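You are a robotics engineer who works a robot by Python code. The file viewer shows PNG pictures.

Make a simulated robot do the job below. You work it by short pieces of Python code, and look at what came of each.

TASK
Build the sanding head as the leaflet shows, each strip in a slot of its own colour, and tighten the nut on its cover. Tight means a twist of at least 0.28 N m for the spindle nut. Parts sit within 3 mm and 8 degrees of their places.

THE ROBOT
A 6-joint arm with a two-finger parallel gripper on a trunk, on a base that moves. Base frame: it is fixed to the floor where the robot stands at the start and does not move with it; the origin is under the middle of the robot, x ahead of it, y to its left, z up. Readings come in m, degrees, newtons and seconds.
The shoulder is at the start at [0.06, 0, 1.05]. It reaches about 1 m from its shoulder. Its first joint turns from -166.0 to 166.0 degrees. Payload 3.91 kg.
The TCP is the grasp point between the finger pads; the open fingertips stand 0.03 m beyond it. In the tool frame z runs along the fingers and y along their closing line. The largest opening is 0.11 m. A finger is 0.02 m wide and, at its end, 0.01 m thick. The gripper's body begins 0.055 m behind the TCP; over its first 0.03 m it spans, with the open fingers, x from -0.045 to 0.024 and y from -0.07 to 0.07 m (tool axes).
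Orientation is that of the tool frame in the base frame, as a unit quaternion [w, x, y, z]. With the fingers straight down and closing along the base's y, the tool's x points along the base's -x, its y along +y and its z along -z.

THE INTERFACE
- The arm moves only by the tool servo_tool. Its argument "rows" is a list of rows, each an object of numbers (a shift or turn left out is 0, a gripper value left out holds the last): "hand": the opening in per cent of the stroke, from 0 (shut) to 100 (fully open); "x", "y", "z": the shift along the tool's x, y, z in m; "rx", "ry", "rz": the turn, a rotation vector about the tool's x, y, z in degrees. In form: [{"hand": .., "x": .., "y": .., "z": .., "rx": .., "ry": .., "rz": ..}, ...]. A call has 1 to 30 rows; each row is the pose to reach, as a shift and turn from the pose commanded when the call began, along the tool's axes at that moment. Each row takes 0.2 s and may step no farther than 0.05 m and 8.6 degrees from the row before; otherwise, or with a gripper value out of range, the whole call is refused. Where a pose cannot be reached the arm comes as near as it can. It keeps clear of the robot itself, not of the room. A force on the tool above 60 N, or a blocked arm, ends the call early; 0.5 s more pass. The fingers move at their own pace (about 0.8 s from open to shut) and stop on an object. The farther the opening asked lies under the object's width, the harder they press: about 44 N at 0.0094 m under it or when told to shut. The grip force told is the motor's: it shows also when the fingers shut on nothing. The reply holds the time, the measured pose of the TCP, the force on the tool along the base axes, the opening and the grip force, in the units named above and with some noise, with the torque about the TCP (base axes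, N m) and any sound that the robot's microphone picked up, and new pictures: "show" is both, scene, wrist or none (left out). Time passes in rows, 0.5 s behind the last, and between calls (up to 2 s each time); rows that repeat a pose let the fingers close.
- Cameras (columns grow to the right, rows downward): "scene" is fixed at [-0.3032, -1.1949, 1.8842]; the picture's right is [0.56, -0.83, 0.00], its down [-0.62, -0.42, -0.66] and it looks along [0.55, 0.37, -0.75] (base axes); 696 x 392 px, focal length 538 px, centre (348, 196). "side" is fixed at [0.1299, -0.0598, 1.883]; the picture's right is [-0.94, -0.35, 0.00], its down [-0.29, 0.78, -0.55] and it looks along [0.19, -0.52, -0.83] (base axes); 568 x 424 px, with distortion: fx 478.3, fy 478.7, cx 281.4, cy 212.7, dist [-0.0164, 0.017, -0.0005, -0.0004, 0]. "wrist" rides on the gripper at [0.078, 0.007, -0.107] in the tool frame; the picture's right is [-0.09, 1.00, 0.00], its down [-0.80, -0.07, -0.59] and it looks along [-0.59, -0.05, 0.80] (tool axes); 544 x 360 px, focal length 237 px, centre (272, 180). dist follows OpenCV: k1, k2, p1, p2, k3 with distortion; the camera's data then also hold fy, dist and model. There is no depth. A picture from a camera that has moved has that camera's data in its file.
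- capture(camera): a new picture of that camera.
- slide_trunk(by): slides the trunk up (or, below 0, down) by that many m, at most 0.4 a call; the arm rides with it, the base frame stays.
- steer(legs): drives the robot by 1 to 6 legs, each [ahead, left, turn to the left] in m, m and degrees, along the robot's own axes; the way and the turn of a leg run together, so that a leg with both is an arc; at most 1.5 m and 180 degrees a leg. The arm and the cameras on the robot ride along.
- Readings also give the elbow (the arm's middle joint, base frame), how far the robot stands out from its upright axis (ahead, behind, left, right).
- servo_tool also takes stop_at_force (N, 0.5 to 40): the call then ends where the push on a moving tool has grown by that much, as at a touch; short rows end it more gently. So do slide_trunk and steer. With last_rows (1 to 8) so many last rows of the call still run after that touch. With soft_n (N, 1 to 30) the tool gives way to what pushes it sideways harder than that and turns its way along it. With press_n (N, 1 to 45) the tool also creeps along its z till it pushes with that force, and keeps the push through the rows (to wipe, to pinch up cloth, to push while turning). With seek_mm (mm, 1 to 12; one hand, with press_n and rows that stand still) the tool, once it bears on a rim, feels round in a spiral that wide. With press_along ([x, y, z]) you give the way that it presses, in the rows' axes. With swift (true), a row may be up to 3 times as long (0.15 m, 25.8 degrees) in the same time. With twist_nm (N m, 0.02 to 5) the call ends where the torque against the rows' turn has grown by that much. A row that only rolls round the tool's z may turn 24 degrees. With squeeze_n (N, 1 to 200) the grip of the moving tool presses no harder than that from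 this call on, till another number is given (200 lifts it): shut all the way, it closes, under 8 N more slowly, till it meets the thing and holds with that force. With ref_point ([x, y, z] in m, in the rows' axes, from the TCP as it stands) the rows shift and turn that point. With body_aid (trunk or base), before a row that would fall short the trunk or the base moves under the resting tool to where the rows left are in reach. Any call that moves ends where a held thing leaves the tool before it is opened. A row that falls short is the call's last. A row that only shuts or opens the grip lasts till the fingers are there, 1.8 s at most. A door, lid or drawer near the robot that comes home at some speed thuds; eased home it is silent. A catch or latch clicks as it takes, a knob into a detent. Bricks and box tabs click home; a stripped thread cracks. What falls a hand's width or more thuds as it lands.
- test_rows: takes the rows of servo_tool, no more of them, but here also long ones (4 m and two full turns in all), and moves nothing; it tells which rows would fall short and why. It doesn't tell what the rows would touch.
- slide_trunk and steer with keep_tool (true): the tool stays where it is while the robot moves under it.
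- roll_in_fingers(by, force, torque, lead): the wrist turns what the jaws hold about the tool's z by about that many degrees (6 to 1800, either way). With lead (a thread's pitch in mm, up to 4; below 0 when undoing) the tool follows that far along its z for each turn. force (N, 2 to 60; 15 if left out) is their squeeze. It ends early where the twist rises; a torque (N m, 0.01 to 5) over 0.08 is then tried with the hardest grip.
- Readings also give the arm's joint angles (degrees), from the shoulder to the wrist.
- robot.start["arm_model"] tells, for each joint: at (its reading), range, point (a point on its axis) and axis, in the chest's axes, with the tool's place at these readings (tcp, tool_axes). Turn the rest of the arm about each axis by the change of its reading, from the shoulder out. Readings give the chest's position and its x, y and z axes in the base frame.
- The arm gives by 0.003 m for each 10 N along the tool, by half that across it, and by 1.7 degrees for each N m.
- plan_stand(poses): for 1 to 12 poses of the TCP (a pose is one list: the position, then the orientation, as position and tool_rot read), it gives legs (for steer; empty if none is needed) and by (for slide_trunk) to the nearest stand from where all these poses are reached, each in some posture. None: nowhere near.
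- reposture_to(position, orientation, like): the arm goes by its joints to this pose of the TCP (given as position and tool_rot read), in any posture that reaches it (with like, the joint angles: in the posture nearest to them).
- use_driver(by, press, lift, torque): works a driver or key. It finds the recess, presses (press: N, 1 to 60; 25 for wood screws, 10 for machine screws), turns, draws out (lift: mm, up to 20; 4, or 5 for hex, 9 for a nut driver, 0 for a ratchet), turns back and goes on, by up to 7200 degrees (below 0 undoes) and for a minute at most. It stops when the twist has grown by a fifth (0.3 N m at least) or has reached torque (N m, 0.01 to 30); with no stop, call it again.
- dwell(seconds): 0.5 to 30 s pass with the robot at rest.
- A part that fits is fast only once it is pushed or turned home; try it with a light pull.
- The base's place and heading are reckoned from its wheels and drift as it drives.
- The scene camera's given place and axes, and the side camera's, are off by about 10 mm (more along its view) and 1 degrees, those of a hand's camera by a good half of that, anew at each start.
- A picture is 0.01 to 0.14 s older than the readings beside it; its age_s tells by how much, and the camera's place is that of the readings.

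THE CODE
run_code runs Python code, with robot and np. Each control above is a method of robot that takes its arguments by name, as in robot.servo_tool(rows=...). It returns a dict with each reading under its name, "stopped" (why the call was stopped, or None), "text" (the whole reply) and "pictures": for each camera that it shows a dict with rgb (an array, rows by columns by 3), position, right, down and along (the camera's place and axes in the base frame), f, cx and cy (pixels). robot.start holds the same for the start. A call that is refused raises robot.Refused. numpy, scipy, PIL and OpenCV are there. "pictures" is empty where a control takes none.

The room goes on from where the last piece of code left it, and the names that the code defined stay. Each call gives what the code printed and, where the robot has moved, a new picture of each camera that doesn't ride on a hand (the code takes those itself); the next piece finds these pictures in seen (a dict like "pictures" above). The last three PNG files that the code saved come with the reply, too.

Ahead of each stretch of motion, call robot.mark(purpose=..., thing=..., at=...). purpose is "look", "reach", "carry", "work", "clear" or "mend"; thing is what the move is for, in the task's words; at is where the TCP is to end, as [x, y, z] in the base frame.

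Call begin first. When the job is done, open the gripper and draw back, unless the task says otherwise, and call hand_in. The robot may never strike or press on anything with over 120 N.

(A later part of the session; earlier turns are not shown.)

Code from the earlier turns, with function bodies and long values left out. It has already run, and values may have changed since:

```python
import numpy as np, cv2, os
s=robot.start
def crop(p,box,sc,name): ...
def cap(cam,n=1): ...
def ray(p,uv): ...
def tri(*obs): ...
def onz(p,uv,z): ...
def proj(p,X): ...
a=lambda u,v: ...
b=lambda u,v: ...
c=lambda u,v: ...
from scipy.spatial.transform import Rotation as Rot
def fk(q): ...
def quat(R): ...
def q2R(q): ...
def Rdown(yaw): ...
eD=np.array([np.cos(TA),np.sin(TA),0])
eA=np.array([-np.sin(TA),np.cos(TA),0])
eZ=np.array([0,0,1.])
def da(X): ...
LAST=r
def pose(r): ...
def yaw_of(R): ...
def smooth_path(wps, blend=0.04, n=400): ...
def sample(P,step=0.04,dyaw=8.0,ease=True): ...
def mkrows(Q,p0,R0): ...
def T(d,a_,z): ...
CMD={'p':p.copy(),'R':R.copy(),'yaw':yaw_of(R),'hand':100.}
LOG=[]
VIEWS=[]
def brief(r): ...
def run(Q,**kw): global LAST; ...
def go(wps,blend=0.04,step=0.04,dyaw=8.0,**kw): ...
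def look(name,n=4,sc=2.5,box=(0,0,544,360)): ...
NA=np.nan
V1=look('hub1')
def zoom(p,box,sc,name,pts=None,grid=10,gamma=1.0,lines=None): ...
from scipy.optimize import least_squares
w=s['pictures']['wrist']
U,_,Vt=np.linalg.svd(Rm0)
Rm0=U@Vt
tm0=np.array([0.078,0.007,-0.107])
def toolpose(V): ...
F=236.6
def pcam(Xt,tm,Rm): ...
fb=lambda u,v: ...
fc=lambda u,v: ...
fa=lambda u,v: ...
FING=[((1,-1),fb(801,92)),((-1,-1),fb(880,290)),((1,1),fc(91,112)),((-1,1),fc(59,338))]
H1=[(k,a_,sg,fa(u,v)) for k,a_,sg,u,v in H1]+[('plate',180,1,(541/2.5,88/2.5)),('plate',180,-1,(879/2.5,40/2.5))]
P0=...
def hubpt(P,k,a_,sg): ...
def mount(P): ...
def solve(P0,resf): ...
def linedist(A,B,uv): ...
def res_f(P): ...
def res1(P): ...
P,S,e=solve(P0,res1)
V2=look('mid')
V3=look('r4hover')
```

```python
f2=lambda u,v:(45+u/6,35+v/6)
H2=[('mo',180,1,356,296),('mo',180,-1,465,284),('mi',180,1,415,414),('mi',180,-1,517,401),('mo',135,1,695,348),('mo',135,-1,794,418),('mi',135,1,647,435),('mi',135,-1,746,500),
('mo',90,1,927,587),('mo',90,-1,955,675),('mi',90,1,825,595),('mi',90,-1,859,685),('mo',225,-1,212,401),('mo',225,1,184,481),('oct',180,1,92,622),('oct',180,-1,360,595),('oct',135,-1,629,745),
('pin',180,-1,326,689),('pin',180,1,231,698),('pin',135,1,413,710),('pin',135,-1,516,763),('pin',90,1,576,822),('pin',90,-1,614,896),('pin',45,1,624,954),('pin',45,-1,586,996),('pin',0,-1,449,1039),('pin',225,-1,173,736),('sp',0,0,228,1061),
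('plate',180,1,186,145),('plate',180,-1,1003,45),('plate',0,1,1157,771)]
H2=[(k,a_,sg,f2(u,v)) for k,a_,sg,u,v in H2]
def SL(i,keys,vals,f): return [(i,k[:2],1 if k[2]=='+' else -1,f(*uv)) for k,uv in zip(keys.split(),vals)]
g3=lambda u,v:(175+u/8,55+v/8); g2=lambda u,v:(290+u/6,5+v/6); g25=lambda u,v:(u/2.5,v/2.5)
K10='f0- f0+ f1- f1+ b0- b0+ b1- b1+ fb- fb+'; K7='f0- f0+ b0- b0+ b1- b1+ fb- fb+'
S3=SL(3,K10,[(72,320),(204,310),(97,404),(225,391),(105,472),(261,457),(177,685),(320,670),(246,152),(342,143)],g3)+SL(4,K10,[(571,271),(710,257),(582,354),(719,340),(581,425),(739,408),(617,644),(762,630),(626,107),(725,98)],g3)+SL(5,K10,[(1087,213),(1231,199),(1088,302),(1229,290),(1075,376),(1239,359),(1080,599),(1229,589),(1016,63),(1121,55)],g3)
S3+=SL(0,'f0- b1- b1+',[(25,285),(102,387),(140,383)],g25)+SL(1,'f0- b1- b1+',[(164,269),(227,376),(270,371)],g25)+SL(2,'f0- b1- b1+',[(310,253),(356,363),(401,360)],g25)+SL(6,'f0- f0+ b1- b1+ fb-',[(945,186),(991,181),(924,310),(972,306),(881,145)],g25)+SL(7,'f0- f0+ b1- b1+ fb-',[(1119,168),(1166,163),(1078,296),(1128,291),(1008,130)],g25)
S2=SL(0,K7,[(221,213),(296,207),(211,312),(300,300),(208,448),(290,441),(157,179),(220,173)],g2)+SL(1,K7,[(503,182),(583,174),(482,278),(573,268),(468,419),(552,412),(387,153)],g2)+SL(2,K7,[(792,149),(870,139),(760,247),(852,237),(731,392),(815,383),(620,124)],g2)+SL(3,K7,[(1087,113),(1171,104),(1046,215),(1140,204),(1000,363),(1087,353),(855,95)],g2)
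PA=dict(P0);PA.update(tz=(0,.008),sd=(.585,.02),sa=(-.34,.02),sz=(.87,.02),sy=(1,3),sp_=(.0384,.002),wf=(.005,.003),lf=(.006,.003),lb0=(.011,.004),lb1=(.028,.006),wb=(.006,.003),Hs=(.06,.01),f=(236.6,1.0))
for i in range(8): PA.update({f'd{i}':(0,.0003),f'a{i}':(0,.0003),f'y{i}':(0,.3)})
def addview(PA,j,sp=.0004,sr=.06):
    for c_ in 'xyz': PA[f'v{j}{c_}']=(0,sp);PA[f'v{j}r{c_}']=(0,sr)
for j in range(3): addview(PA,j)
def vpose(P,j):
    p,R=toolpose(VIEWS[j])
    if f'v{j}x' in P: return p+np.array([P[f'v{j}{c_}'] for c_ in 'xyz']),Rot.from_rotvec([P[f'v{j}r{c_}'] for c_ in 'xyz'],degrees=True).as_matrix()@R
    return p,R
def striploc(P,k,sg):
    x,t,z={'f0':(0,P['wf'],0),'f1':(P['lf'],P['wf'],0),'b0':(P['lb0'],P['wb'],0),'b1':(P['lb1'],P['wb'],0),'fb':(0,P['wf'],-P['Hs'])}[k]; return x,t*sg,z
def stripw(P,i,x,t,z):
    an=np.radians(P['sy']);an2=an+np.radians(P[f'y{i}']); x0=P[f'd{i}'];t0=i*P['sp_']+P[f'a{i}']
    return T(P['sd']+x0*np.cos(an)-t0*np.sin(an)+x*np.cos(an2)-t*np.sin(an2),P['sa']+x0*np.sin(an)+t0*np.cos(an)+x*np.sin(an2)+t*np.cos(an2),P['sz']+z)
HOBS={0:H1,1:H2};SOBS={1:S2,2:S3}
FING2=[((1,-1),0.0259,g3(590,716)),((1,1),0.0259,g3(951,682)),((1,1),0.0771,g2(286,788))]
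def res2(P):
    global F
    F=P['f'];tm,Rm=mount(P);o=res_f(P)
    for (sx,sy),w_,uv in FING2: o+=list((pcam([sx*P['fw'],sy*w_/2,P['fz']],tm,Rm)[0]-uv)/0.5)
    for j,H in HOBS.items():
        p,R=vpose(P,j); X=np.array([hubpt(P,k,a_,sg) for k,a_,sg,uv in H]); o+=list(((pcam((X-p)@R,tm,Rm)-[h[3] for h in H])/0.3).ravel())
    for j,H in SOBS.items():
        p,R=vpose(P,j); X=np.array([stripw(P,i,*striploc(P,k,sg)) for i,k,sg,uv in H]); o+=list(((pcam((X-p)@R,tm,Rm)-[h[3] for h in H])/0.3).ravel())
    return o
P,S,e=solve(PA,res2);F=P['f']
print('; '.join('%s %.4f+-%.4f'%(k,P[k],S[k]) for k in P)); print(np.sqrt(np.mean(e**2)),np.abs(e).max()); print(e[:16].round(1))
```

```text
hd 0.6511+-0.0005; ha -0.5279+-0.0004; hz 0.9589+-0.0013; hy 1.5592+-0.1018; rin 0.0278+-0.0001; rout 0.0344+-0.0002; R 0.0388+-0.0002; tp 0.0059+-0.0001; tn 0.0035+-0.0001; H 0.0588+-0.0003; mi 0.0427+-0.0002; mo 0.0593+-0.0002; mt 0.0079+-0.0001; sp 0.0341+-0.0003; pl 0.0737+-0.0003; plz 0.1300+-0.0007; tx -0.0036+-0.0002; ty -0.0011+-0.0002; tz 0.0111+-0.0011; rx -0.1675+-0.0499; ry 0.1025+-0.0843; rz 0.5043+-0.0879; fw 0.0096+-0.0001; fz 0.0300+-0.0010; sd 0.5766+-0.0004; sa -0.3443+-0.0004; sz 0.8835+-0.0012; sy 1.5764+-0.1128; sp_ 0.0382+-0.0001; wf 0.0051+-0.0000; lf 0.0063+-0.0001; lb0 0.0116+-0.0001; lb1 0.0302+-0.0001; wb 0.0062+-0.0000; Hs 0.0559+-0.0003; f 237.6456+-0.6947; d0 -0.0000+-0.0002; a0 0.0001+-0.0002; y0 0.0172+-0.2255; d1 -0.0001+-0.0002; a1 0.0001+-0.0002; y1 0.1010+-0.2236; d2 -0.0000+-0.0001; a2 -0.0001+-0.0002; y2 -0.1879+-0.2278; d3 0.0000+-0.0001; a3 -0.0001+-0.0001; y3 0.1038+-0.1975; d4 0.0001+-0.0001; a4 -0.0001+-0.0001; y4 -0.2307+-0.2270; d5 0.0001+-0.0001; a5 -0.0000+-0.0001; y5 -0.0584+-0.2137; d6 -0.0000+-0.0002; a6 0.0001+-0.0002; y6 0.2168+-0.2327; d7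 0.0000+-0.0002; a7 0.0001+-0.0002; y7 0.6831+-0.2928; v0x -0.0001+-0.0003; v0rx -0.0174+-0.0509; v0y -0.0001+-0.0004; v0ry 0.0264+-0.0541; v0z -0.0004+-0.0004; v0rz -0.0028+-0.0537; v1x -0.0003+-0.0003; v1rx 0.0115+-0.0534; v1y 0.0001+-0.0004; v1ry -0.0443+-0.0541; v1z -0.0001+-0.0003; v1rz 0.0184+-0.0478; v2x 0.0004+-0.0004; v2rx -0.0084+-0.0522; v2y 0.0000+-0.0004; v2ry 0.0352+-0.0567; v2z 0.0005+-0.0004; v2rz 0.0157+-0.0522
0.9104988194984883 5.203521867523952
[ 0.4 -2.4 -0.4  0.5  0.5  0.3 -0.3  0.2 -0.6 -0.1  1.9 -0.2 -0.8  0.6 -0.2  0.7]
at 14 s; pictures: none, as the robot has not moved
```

```python
CMD['tilt']=np.zeros(2)
def Rfull(yaw,tilt):
    # tilt = xy components of the tool z axis
    return Rot.from_rotvec([tilt[1],-tilt[0],0]).as_matrix()@Rdown(yaw)
print(Rfull(150,[0.01,0.02])[:,2])
def mkrows(Q,p0,R0):
    rows=[]
    for q in Q:
        d=R0.T@(q[:3]-p0); rv=Rot.from_matrix(R0.T@Rfull(q[3],q[5:7])).as_rotvec(degrees=True)
        row=dict(x=float(d[0]),y=float(d[1]),z=float(d[2]),rx=float(rv[0]),ry=float(rv[1]),rz=float(rv[2]))
        if not np.isnan(q[4]): row['hand']=float(np.clip(q[4],0,100))
        rows.append(row)
    return rows
def now():
    return toolpose(robot.capture(camera='wrist')['pictures']['wrist'])
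def wrap(a): return (a+180)%360-180
ERR={'p':np.zeros(3),'yaw':0.,'tilt':np.zeros(2)}
def upd_err():
    p,R=now(); ERR.update(p=p-CMD['p'],yaw=wrap(yaw_of(R)-CMD['yaw']),tilt=R[:2,2]-CMD['tilt']); return p,R
def run(Q,**kw):
    global LAST
    for i in range(0,len(Q),30):
        q=Q[i:i+30]
        r=robot.servo_tool(rows=mkrows(q,CMD['p'],CMD['R']),**kw); LAST=r
        e=q[-1]
        CMD.update(p=e[:3].copy(),R=Rfull(e[3],e[5:7]),yaw=e[3],tilt=e[5:7].copy())
        if not np.isnan(e[4]): CMD['hand']=e[4]
        if r['stopped'] or 'press_n' in kw or 'soft_n' in kw:
            p,R=now(); CMD.update(p=p-ERR['p']); break
    p,R=upd_err()
    LOG.append((dict(CMD),r,p,R))
    print('t',r['t'],'at',da(p),'yaw %.2f'%yaw_of(R),'tilt',R[:2,2],'F',r['wrist_force'],'M',r['torque'],'w',r['gripper_width'],'g',r['grip_force'],'q',r['joint angles'],'stop',r['stopped'])
    print('   err',da(ERR['p'])*1000,'%.2f'%ERR['yaw'],ERR['tilt'],[l for l in r['text'].split('\n') if l.split(':')[0] not in s])
    return r
def WP(p,yaw,hand=NA,tilt=(0,0),err=None):
    err=ERR if err is None else err
    return [*(np.array(p)-err['p']),yaw-err['yaw'],hand,*(np.array(tilt)-err['tilt'])]
def here(hand=NA): return [*CMD['p'],CMD['yaw'],hand,*CMD['tilt']]
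def plan(wps,blend=0.04,step=0.04,dyaw=8.0):
    h0=np.nan if np.isnan(wps[0][4]) else CMD['hand']
    return sample(smooth_path([here(h0)]+wps,blend),step,dyaw)
def go(wps,blend=0.04,step=0.04,dyaw=8.0,**kw): return run(plan(wps,blend,step,dyaw),**kw)
def mark(pu,th,at): robot.mark(purpose=pu,thing=th,at=[float(x) for x in at])
upd_err()
YR=151.6+P['sy']; GX=0.024; GZ=0.008
G=stripw(P,4,GX,0,GZ); print(da(G))
mark("reach","first red strip",G)
r=go([WP(G+0.028*eZ,YR),WP(G,YR)],blend=0.01,step=0.015)
V4=look('r4at'); zoom(V4,(175,55,400,260),5,'w.png')
```

```text
[ 0.01    0.02   -0.9998]
[ 0.5964 -0.1912  0.8915]
t 15.5 at [ 0.5985 -0.1904  0.8945] yaw 153.17 tilt [0.0054 0.009 ] F [-0.1, -0.6, -0.2] M [-0.04, -0.01, -0.01] w 0.0259 g 0.0 q [-64.0, 53.6, 0.0, 71.0, 0.6, 54.8, 62.5] stop None
   err [2.2213 1.2733 1.0361] -0.31 [-0.0007  0.0016] ["joints allow a turn about the tool's z of: [110.0, -230.0]"]
at 15 s; pictures: scene, side, w.png
```

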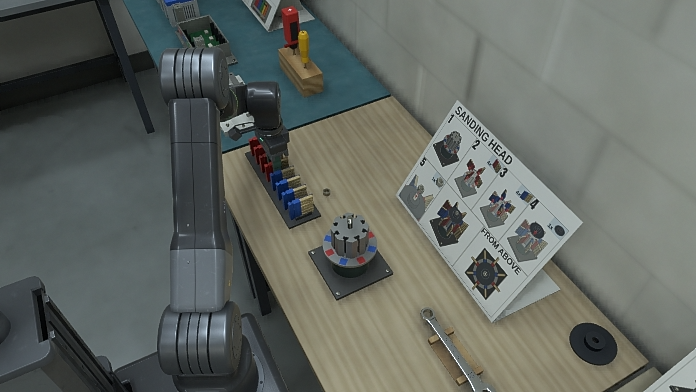

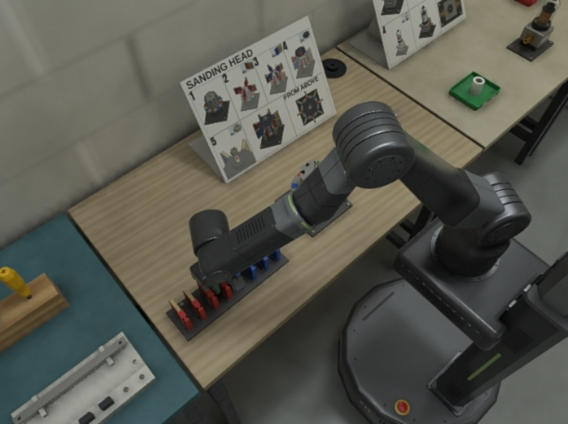

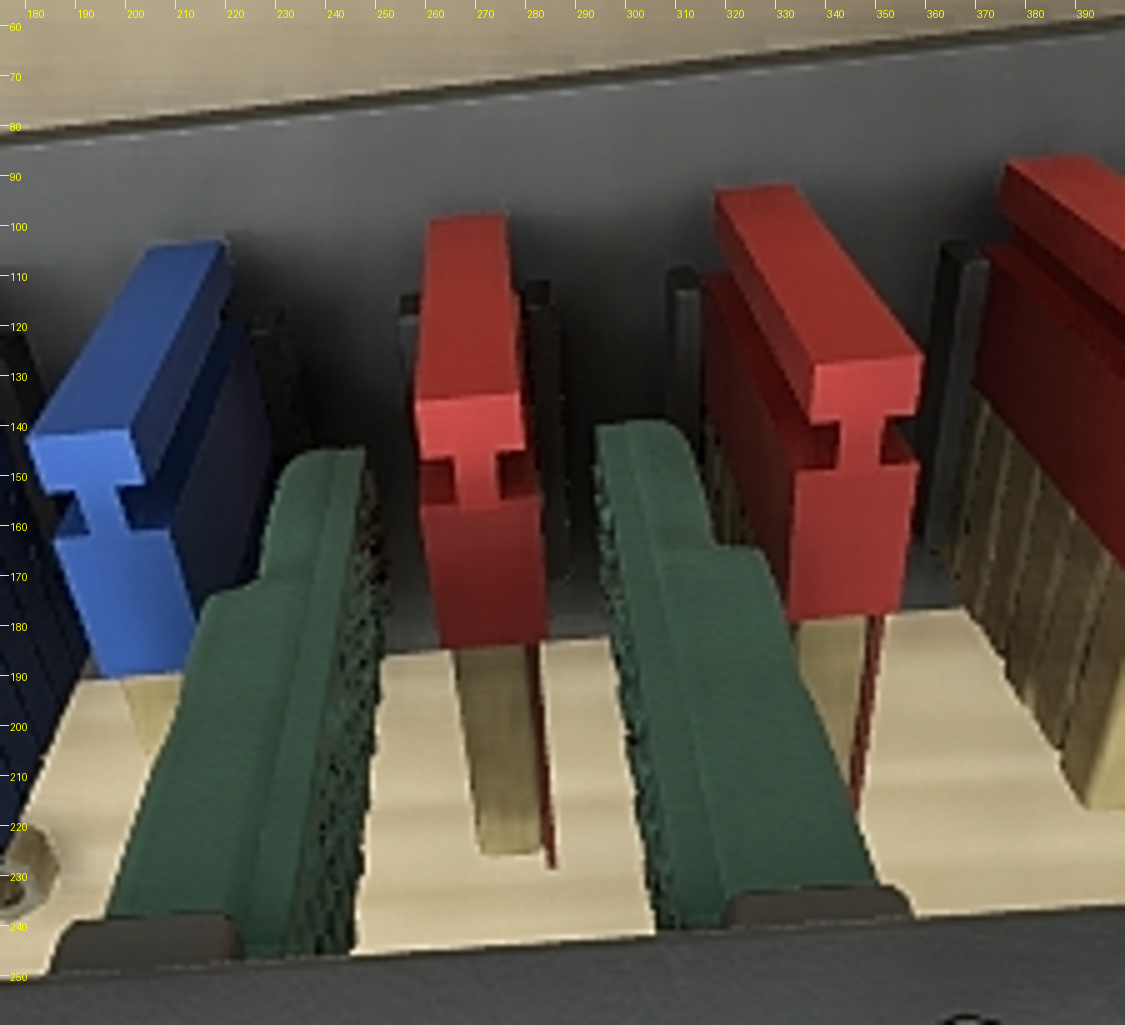

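```python
def sample(P,step=0.04,dyaw=8.0,ease=True):
    d=np.maximum(np.linalg.norm(np.diff(P[:,:3],axis=0),axis=1)/step,np.abs(np.diff(P[:,3]))/dyaw)+1e-9
    S=np.r_[0,np.cumsum(d)];L=S[-1]
    n=max(1,int(np.ceil(L)))
    while True:
        v=np.ones(n)
        if ease and n>=5: v[0]=0.5;v[-3:]=[0.7,0.35,0.1]
        elif ease and n>=3: v[0]=0.7;v[-1]=0.3
        if L/v.sum()<=1.0: break
        n+=1
    ss=np.cumsum(v)/v.sum()*L
    return np.stack([np.interp(ss,S,P[:,j]) for j in range(P.shape[1])],1)
r=run(np.array([WP(G,YR,24),WP(G,YR,0)]),squeeze_n=44)
V5=look('r4grip'); zoom(V5,(235,85,315,235),8,'w.png',gamma=0.7); print(r['text'])
```

```text
t 16.4 at [ 0.5968 -0.1909  0.8915] yaw 153.26 tilt [-0.0004 -0.0035] F [0.1, -0.5, 0.1] M [0.01, 0.0, 0.02] w 0.0112 g 43.7 q [-64.2, 53.9, 0.0, 70.9, -0.1, 55.2, 63.1] stop None
   err [2.5956 1.5734 1.0885] -0.23 [-0.001 -0.002] ["joints allow a turn about the tool's z of: [110.0, -230.0]"]
t: 16.4
position: [0.433, -0.4508, 0.8926]
tool_rot: [0.0, 0.231, 0.973, -0.001]
wrist_force: [0.1, -0.5, 0.1]
torque: [0.01, 0.0, 0.02]
gripper_width: 0.0112
grip_force: 43.7
joint angles: [-64.2, 53.9, 0.0, 70.9, -0.1, 55.2, 63.1]
elbow: [0.1778, -0.5574, 1.3421]
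joints allow a turn about the tool's z of: [110.0, -230.0]
trunk travel left (down, up): [-0.465, 0.075]
robot x, y, heading: [-0.1335, -0.7185, -27.9]
stands out: [0.421, 0.28, 0.586, 0.28]
chest position: [-0.1309, -0.7183, 1.0484]
chest axes: [[0.8841, -0.4673, -0.0005], [0.4673, 0.8841, -0.0019], [0.0014, 0.0015, 1.0]]
at 16 s; pictures: scene, side, w.png
```

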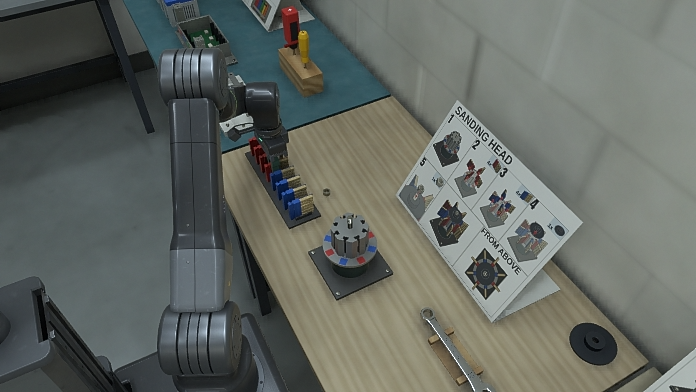

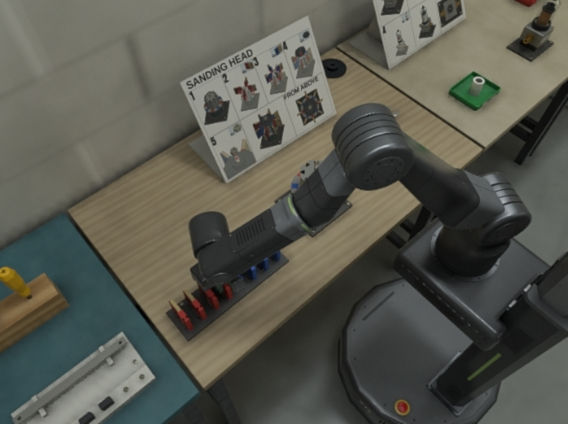

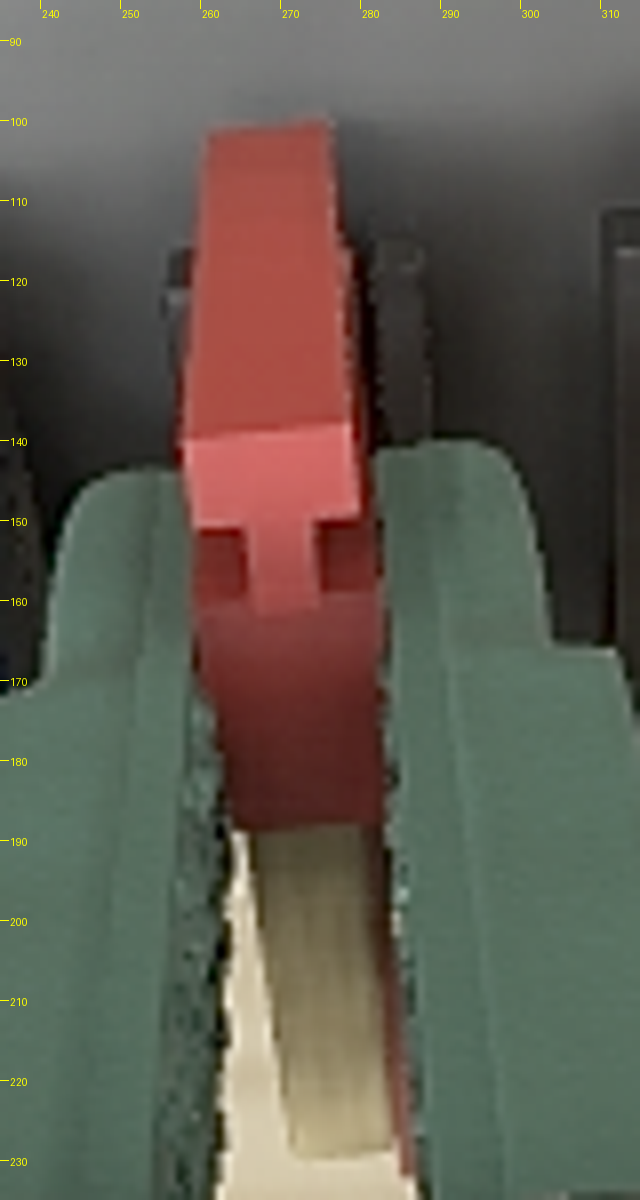

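```python
RG=0.052
def slotpose(P,al,h,rg=None):
    an=np.radians(al+P['hy']); rg=RG if rg is None else rg
    return T(P['hd']+rg*np.cos(an),P['ha']+rg*np.sin(an),P['hz']+P['Hs']+GZ+h),151.6+P['hy']+al
E_RACK=dict(p=ERR['p'].copy(),yaw=-0.25,tilt=np.array([-0.001,-0.001]))
E_HUB=dict(p=T(0.002,0.0015,0.001),yaw=-0.2,tilt=np.array([-0.001,-0.001]))
X,Y=slotpose(P,0,0.006)
mark("carry","first red strip to its red slot",slotpose(P,0,-P['H'])[0])
r=go([WP(G+0.10*eZ,YR,err=E_RACK),WP(X+T(0,0.08,0.016),Y,err=E_HUB),WP(X,Y,err=E_HUB)],blend=[0.03,0.06])
V6=look('s0hover'); zoom(V6,(190,10,350,160),7,'a.png',gamma=0.8)
```

```text
t 19.7 at [ 0.7022 -0.5277  1.0264] yaw 153.27 tilt [-0.0007 -0.0031] F [-0.5, 0.3, -0.1] M [0.01, 0.0, 0.01] w 0.0111 g 44.1 q [-29.7, 27.5, 0.0, 92.3, 0.0, 60.1, 28.6] stop None
   err [ 1.1104  0.3346 -1.4516] -0.09 [-0.0017 -0.0041] ["joints allow a turn about the tool's z of: [140.0, -200.0]"]
at 20 s; pictures: scene, side, w.png, a.png
```

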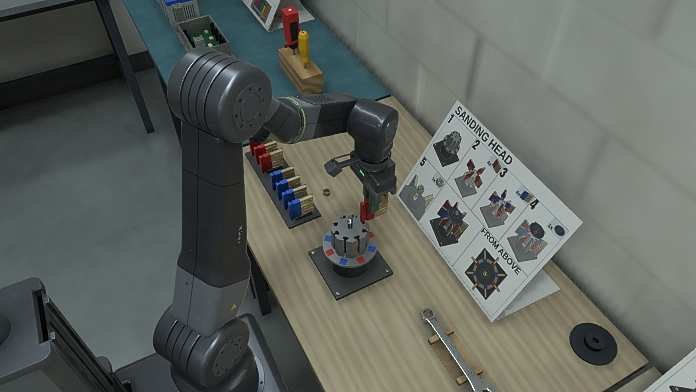

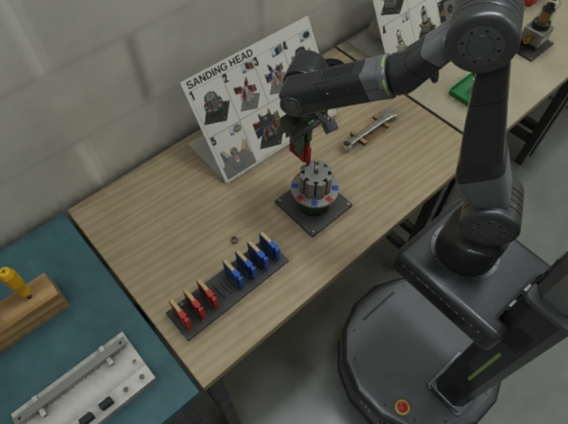

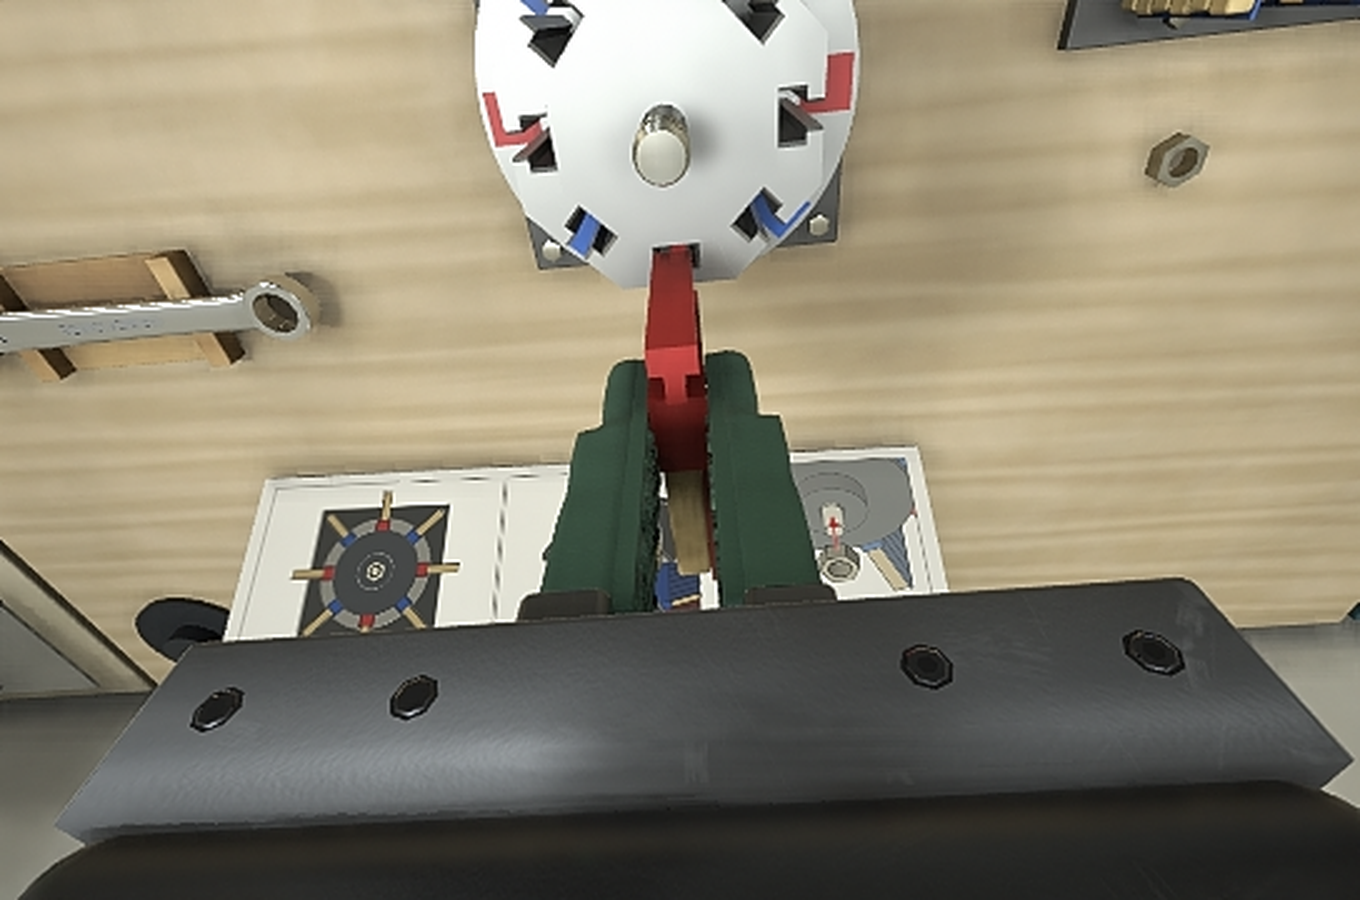

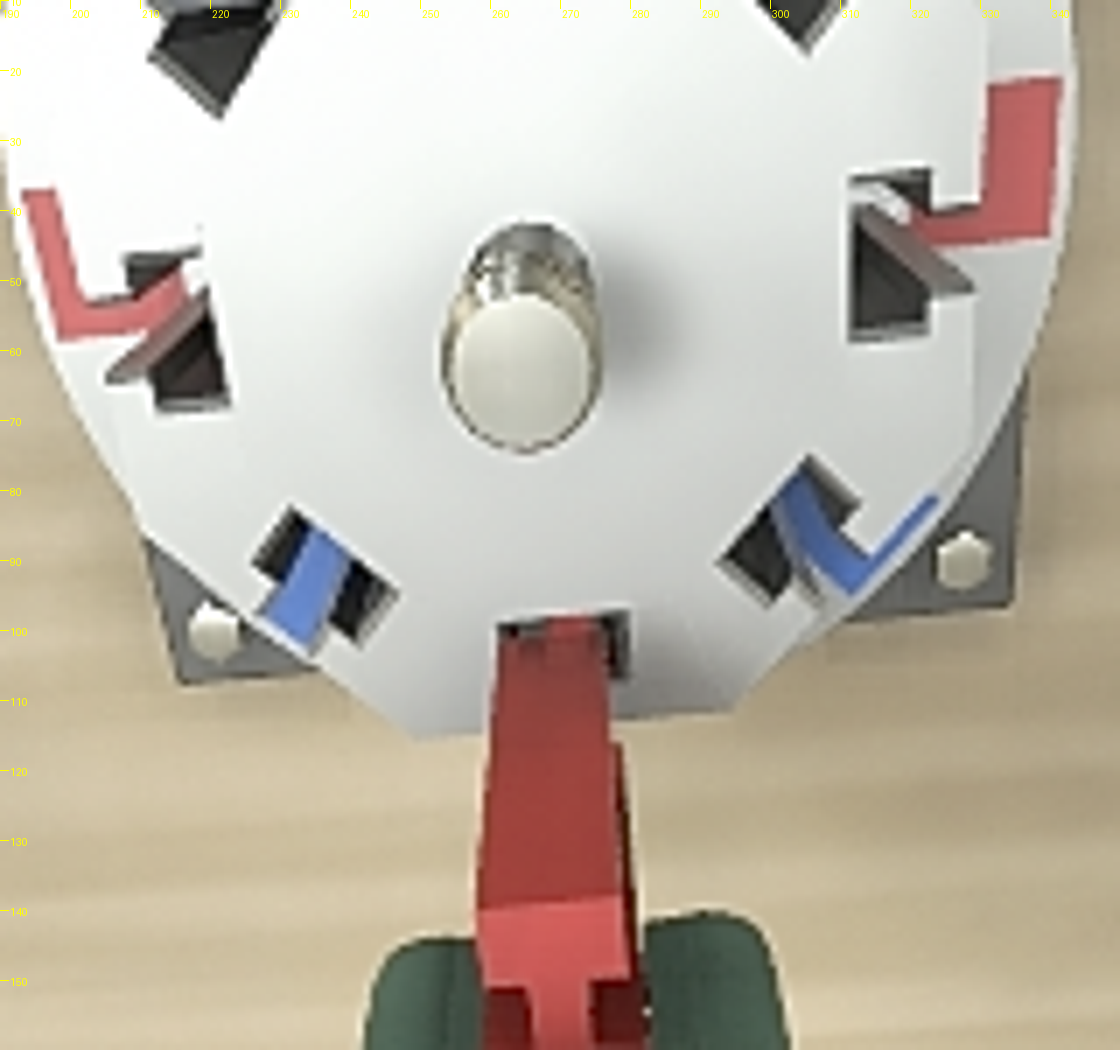

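```python
from scipy.ndimage import map_coordinates
f7=lambda u,v:(190+u/7,10+v/7)
H6=[('pin',0,-1,497,622),('pin',0,1,630,610),('pin',45,-1,719,560),('pin',45,1,809,455),('pin',90,-1,848,343),('pin',90,1,848,175),('pin',135,-1,808,58),('pin',225,1,221,121),('pin',270,-1,200,247),('pin',270,1,232,407),('pin',315,-1,292,507),('pin',315,1,402,591),
('pout',90,1,932,167),('pout',90,-1,930,336),('pout',270,-1,124,255),('pout',270,1,157,413),('pout',0,1,630,678),('pout',315,-1,250,565),('pout',315,1,361,648),('pout',45,-1,771,608),('pout',45,1,861,504),('pout',225,1,146,58),
('oct',0,-1,414,741),('oct',0,1,734,711),('mo',90,1,1062,77),('mo',90,-1,1049,235),('mo',270,-1,22,191),('mo',270,1,60,341),('sp',0,0,524,372),('plate',0,-1,178,685),('plate',0,1,1012,604)]
H6=[(k,a_,sg,f7(u,v)) for k,a_,sg,u,v in H6]
g4=lambda u,v:(175+u/5,55+v/5)
S4=SL(3,K10,[(27,436),(131,428),(45,494),(146,484),(54,539),(169,529),(103,678)],g4)+SL(3,'fb- fb+',[(150,247),(222,240)],g4)+SL(4,K10,[(415,401),(520,392),(420,459),(525,450),(421,507),(541,496),(441,649),(548,641),(429,220),(504,213)],g4)+SL(5,K10,[(815,364),(922,354),(812,424),(917,415),(797,472),(919,461),(790,622),(899,613),(716,191),(794,183)],g4)
HOBS[5]=H6;SOBS[3]=S4;addview(PA,3);addview(PA,5)
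P,S,e=solve(PA,res2);F=P['f']
print('; '.join('%s %.4f+-%.4f'%(k,P[k],S[k]) for k in P)); print(np.sqrt(np.mean(e**2)),np.abs(e).max())
def find_edge(img,pt,n,rng=2.5,pol=0):
    ss=np.arange(-rng-1,rng+1.01,0.25); xy=pt[None]+ss[:,None]*n[None]-0.5
    if xy[:,1].min()<0 or xy[:,0].min()<0 or xy[:,0].max()>542 or xy[:,1].max()>358: return None
    v=np.stack([map_coordinates(img[...,c_],[xy[:,1],xy[:,0]],order=1) for c_ in range(img.shape[2])],1)
    g=v[6:]-v[:-6]; sc=ss[3:-3]
    m=np.linalg.norm(g,axis=1) if pol==0 else np.maximum(0,pol*g.mean(1))*1.7
    i=m.argmax()
    if i<2 or i>len(m)-3: return None
    w_=np.maximum(0,m-0.6*m[i])*(np.abs(sc-sc[i])<1.3); return (w_@sc)/w_.sum(),m[i]
def edgefit(V,model,X0,rng=2.5,minc=40,it=3,sig=0.35):
    # model(X)-> list of (uvA,uvB,nsamples,polarity)
    img=V['rgb'].astype(float); X={k:v[0] for k,v in X0.items()}
    for _ in range(it):
        obs=[]
        for j,(A,B_,n,pol) in enumerate(model(X)):
            d=(B_-A)/np.linalg.norm(B_-A); nn=np.array([-d[1],d[0]])
            for t in np.linspace(0.2,0.8,n) if n>1 else [0.5]:
                pt=A+(B_-A)*t; e=find_edge(img,pt,nn,rng,pol)
                if e and e[1]>minc: obs.append((j,pt+nn*e[0]))
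        def rf(X):
            M=model(X); return [linedist(M[j][0],M[j][1],uv)/sig for j,uv in obs]
        X,Sx,e=solve(X0,rf); rng=max(1.5,rng*0.7)
    return X,Sx,e,obs
def hubmodel(V):
    p,R=toolpose(V);tm,Rm=mount(P)
    def m(X):
        Pq=dict(P);Pq.update(X);Pq['rin']=P['rin']-X['b'];Pq['tp']=P['tp']+X['bt'];out=[]
        for al in range(0,360,45):
            c_=pcam((np.array([hubpt(Pq,k,al,sg) for k,sg in (('pout',-1),('pin',-1),('pin',1),('pout',1))])-p)@R,tm,Rm)
            if abs(wrap(151.6+al-yaw_of(R)))<10 and V.get('held',True): continue
            out+=[(c_[0],c_[1],3,0),(c_[1],c_[2],6,0),(c_[2],c_[3],3,0)]
        return out
    return m
def heldpts(X,pts):
    Rr=Rot.from_rotvec([X['rx'],X['ry'],X['rz']],degrees=True).as_matrix()
    L=np.array([[GX-x,t,GZ-z] for x,t,z in pts]); c0=np.array([0,0,0.02])
    return (L-c0)@Rr.T+c0+np.array([X['x'],X['y'],X['z']])
def heldmodel(X):
    tm,Rm=mount(P);wf=P['wf']+X['b'];Hs=P['Hs']
    c_=pcam(heldpts(X,[(0,-wf,0),(0,-wf,-Hs),(0,wf,-Hs),(0,wf,0),(P['lb1'],-.0035,0),(P['lb1'],.0035,0),(P['lf'],-wf,0),(P['lf'],-.002,0),(P['lf'],.002,0),(P['lf'],wf,0)]),tm,Rm)
    return [(c_[0],c_[1],10,0),(c_[1],c_[2],8,0),(c_[2],c_[3],10,0),(c_[3],c_[0],8,0),(c_[4],c_[5],8,0),(c_[6],c_[7],2,0),(c_[8],c_[9],2,0)]
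def fitheld(V,pri=None):
    X0=dict(x=(0,.002),y=(0,.0005),z=(0,.0005),rx=(0,.5),ry=(0,1.),rz=(0,.3),b=(0,.0003))
    if pri: X0.update(pri)
    X,Sx,e,obs=edgefit(V,heldmodel,X0,minc=20); print('held',' '.join('%s %.4f'%kv for kv in X.items()),'rms %.2f n %d'%(np.sqrt(np.mean(e**2)),len(e))); return X
def fithub(V):
    X0=dict(hd=(P['hd'],.003),ha=(P['ha'],.003),hz=(P['hz'],.0007),hy=(P['hy'],1),b=(0,.0002),bt=(0,.0003))
    X,Sx,e,obs=edgefit(V,hubmodel(V),X0,rng=3.5,minc=60); print('hub',' '.join('%s %.4f'%kv for kv in X.items()),'rms %.2f n %d'%(np.sqrt(np.mean(e**2)),len(e))); return X,obs
def offset(V,al,XH,XS):
    p,R=toolpose(V);an=np.radians(al+XH['hy']);er=np.cos(an)*eD+np.sin(an)*eA;et=np.cross(eZ,er)
    c_=T(XH['hd'],XH['ha'],XH['hz'])+er*(P['rin']+P['rout'])/2
    f_=heldpts(XS,[(P['lf']/2,0,-P['Hs']),(P['lf']/2,0,0)])@R.T+p
    o=(f_-c_)@np.stack([er,et,eZ],1); print('foot bottom/top off (r,t,z) mm',(o*1000).round(2).tolist(),'dyaw %.2f'%wrap(yaw_of(R)-151.6-al-XH['hy'])); return c_,f_
XS=fitheld(V5); XS6=fitheld(V6); XH,obs=fithub(V6); c_,f_=offset(V6,0,XH,XS)
zoom(V6,(190,10,350,200),6,'a.png',gamma=0.8,pts=[o[1] for o in obs],lines=[m[:2] for m in hubmodel(V6)(XH)+heldmodel(XS)])
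```

```text
hd 0.6510+-0.0004; ha -0.5280+-0.0003; hz 0.9588+-0.0012; hy 1.4140+-0.0947; rin 0.0278+-0.0001; rout 0.0347+-0.0001; R 0.0389+-0.0001; tp 0.0062+-0.0000; tn 0.0035+-0.0001; H 0.0591+-0.0003; mi 0.0428+-0.0002; mo 0.0593+-0.0002; mt 0.0079+-0.0001; sp 0.0340+-0.0002; pl 0.0739+-0.0003; plz 0.1304+-0.0006; tx -0.0036+-0.0002; ty -0.0009+-0.0002; tz 0.0113+-0.0011; rx -0.1885+-0.0420; ry 0.0746+-0.0700; rz 0.6497+-0.0860; fw 0.0096+-0.0001; fz 0.0300+-0.0010; sd 0.5767+-0.0004; sa -0.3440+-0.0004; sz 0.8841+-0.0012; sy 1.4052+-0.1099; sp_ 0.0382+-0.0001; wf 0.0051+-0.0000; lf 0.0063+-0.0001; lb0 0.0116+-0.0001; lb1 0.0303+-0.0001; wb 0.0061+-0.0000; Hs 0.0557+-0.0003; f 237.3761+-0.5946; d0 -0.0001+-0.0002; a0 0.0002+-0.0002; y0 0.0103+-0.2232; d1 -0.0001+-0.0002; a1 0.0001+-0.0002; y1 0.1065+-0.2243; d2 -0.0000+-0.0001; a2 -0.0001+-0.0002; y2 -0.1613+-0.2263; d3 0.0000+-0.0001; a3 -0.0001+-0.0001; y3 -0.0227+-0.1745; d4 0.0001+-0.0001; a4 -0.0001+-0.0001; y4 -0.2093+-0.1789; d5 0.0001+-0.0001; a5 0.0000+-0.0001; y5 0.0155+-0.1745; d6 -0.0000+-0.0002; a6 0.0001+-0.0002; y6 0.2505+-0.2337; d7 0.0000+-0.0002; a7 0.0001+-0.0002; y7 0.7455+-0.2993; v0x -0.0004+-0.0003; v0rx -0.0369+-0.0502; v0y -0.0000+-0.0003; v0ry 0.0272+-0.0528; v0z -0.0003+-0.0003; v0rz -0.0032+-0.0504; v1x -0.0002+-0.0003; v1rx 0.0466+-0.0556; v1y 0.0001+-0.0004; v1ry -0.0519+-0.0515; v1z 0.0002+-0.0003; v1rz 0.0063+-0.0455; v2x 0.0011+-0.0004; v2rx -0.0127+-0.0502; v2y -0.0001+-0.0003; v2ry 0.0215+-0.0533; v2z 0.0012+-0.0004; v2rz -0.0017+-0.0457; v3x -0.0008+-0.0004; v3rx -0.0147+-0.0528; v3y -0.0001+-0.0003; v3ry 0.0456+-0.0581; v3z -0.0010+-0.0005; v3rz 0.0183+-0.0527; v5x 0.0006+-0.0003; v5rx 0.0267+-0.0509; v5y 0.0001+-0.0003; v5ry -0.0382+-0.0536; v5z 0.0000+-0.0003; v5rz -0.0188+-0.0503
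0.9310599105286484 5.894045859460088
held x -0.0006 y -0.0001 z -0.0006 rx 0.3852 ry 0.2032 rz -0.0017 b 0.0002 rms 0.71 n 48
held x 0.0006 y 0.0003 z -0.0019 rx 0.4750 ry 1.6466 rz 0.0580 b 0.0001 rms 1.03 n 47
hub hd 0.6506 ha -0.5286 hz 0.9589 hy 1.3986 b -0.0000 bt 0.0002 rms 0.38 n 61
foot bottom/top off (r,t,z) mm [[0.04, -1.08, 4.48], [0.2, -0.54, 60.13]] dyaw 0.27
at 20 s; pictures: a.png
```

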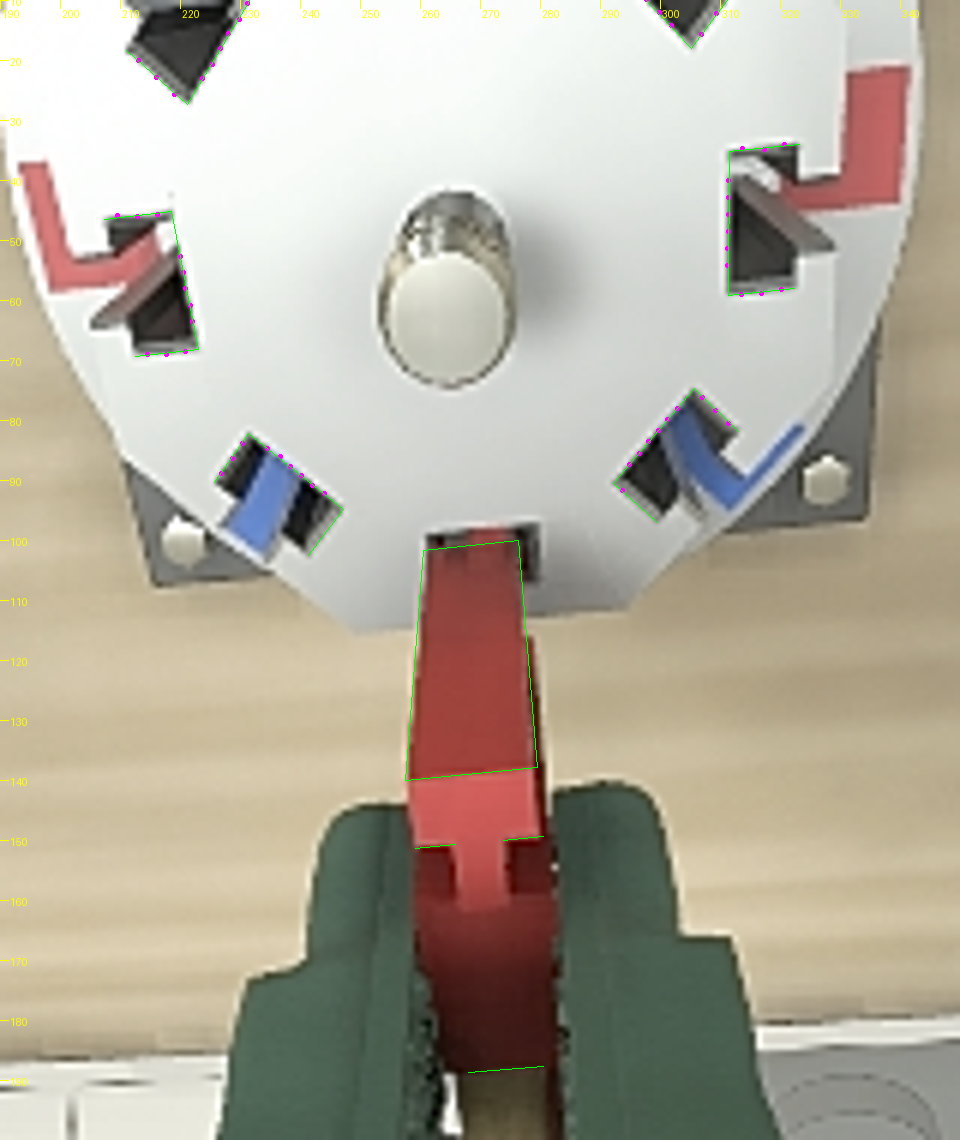

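```python
def target(al,XH,XS,h,k=0.7):
    an=np.radians(al+P['hy']);er=np.cos(an)*eD+np.sin(an)*eA
    an2=np.radians(al+XH['hy']);er=np.cos(an2)*eD+np.sin(an2)*eA
    c_=T(XH['hd'],XH['ha'],XH['hz']+h)+er*(P['rin']+P['rout'])/2
    Rr=Rot.from_rotvec([k*XS['rx'],k*XS['ry'],0],degrees=True).as_matrix()
    y=151.6+XH['hy']+al;R=Rdown(y)@Rr.T
    p=c_-R@heldpts(XS,[(P['lf']/2,0,-P['Hs'])])[0]
    return p,y,R[:2,2]
p_,y_,t_=target(0,XH,XS,0.002); print(da(p_),y_,t_)
r=run(np.array([WP(p_,y_,NA,t_)]))
V7=look('s0b'); XH,obs=fithub(V7); c_,f_=offset(V7,0,XH,XS)
zoom(V7,(230,70,310,150),10,'w.png',gamma=0.8)
```

```text
[ 0.7021 -0.5272  1.0239] 152.99864329048697 [0.0043 0.0031]
t 20.1 at [ 0.7036 -0.5268  1.0238] yaw 152.70 tilt [0.0071 0.0007] F [-0.3, 0.1, -1.2] M [-0.07, -0.01, -0.01] w 0.0111 g 44.0 q [-29.7, 27.5, 0.0, 92.6, 0.2, 59.5, 29.0] stop None
   err [ 2.6305  0.7422 -1.5485] -0.39 [ 0.001  -0.0065] ["joints allow a turn about the tool's z of: [140.0, -200.0]"]
hub hd 0.6520 ha -0.5282 hz 0.9585 hy 1.0394 b 0.0002 bt 0.0001 rms 0.46 n 62
foot bottom/top off (r,t,z) mm [[0.29, 0.33, 2.22], [0.16, 0.49, 57.88]] dyaw 0.06
at 20 s; pictures: scene, side, w.png
```

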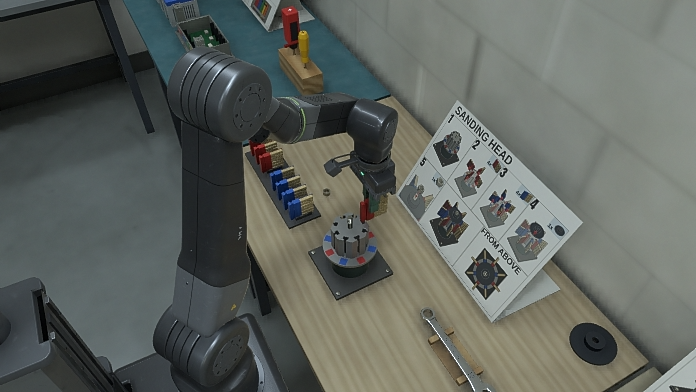

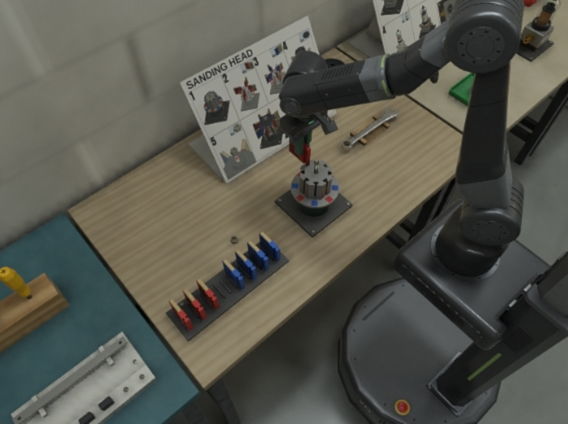

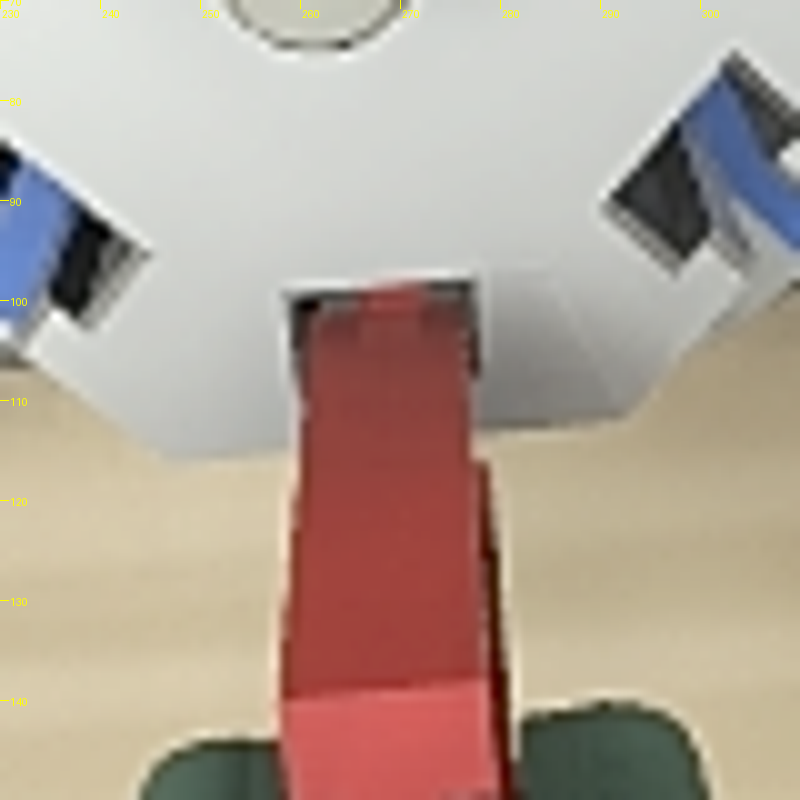

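```python
def rel(dp,hand=NA,dyaw=0,dt=(0,0)): return [*(CMD['p']+dp),CMD['yaw']+dyaw,hand,*(CMD['tilt']+np.array(dt))]
corr=(c_-f_[0])*np.array([1,1,0])*0.8; h=f_[0][2]-c_[2]
zs=[0.001,0.004,0.008,0.02,0.035,0.05,0.057,h+P['H']+0.001]
r=run(np.array([rel(corr-z*eZ) for z in zs]),stop_at_force=6)
V8=look('s0in'); zoom(V8,(150,0,400,220),5,'w.png',gamma=0.8)
```

```text
t 23.2 at [ 0.7025 -0.527   0.9628] yaw 152.73 tilt [ 0.0049 -0.0002] F [1.4, -1.8, 0.3] M [-0.01, 0.03, 0.02] w 0.0111 g 44.3 q [-29.7, 33.3, 0.0, 96.1, 0.2, 50.2, 28.8] stop None
   err [ 1.8012  0.8308 -0.2476] -0.36 [-0.0012 -0.0073] ["joints allow a turn about the tool's z of: [140.0, -200.0]"]
at 23 s; pictures: scene, side, w.png
```

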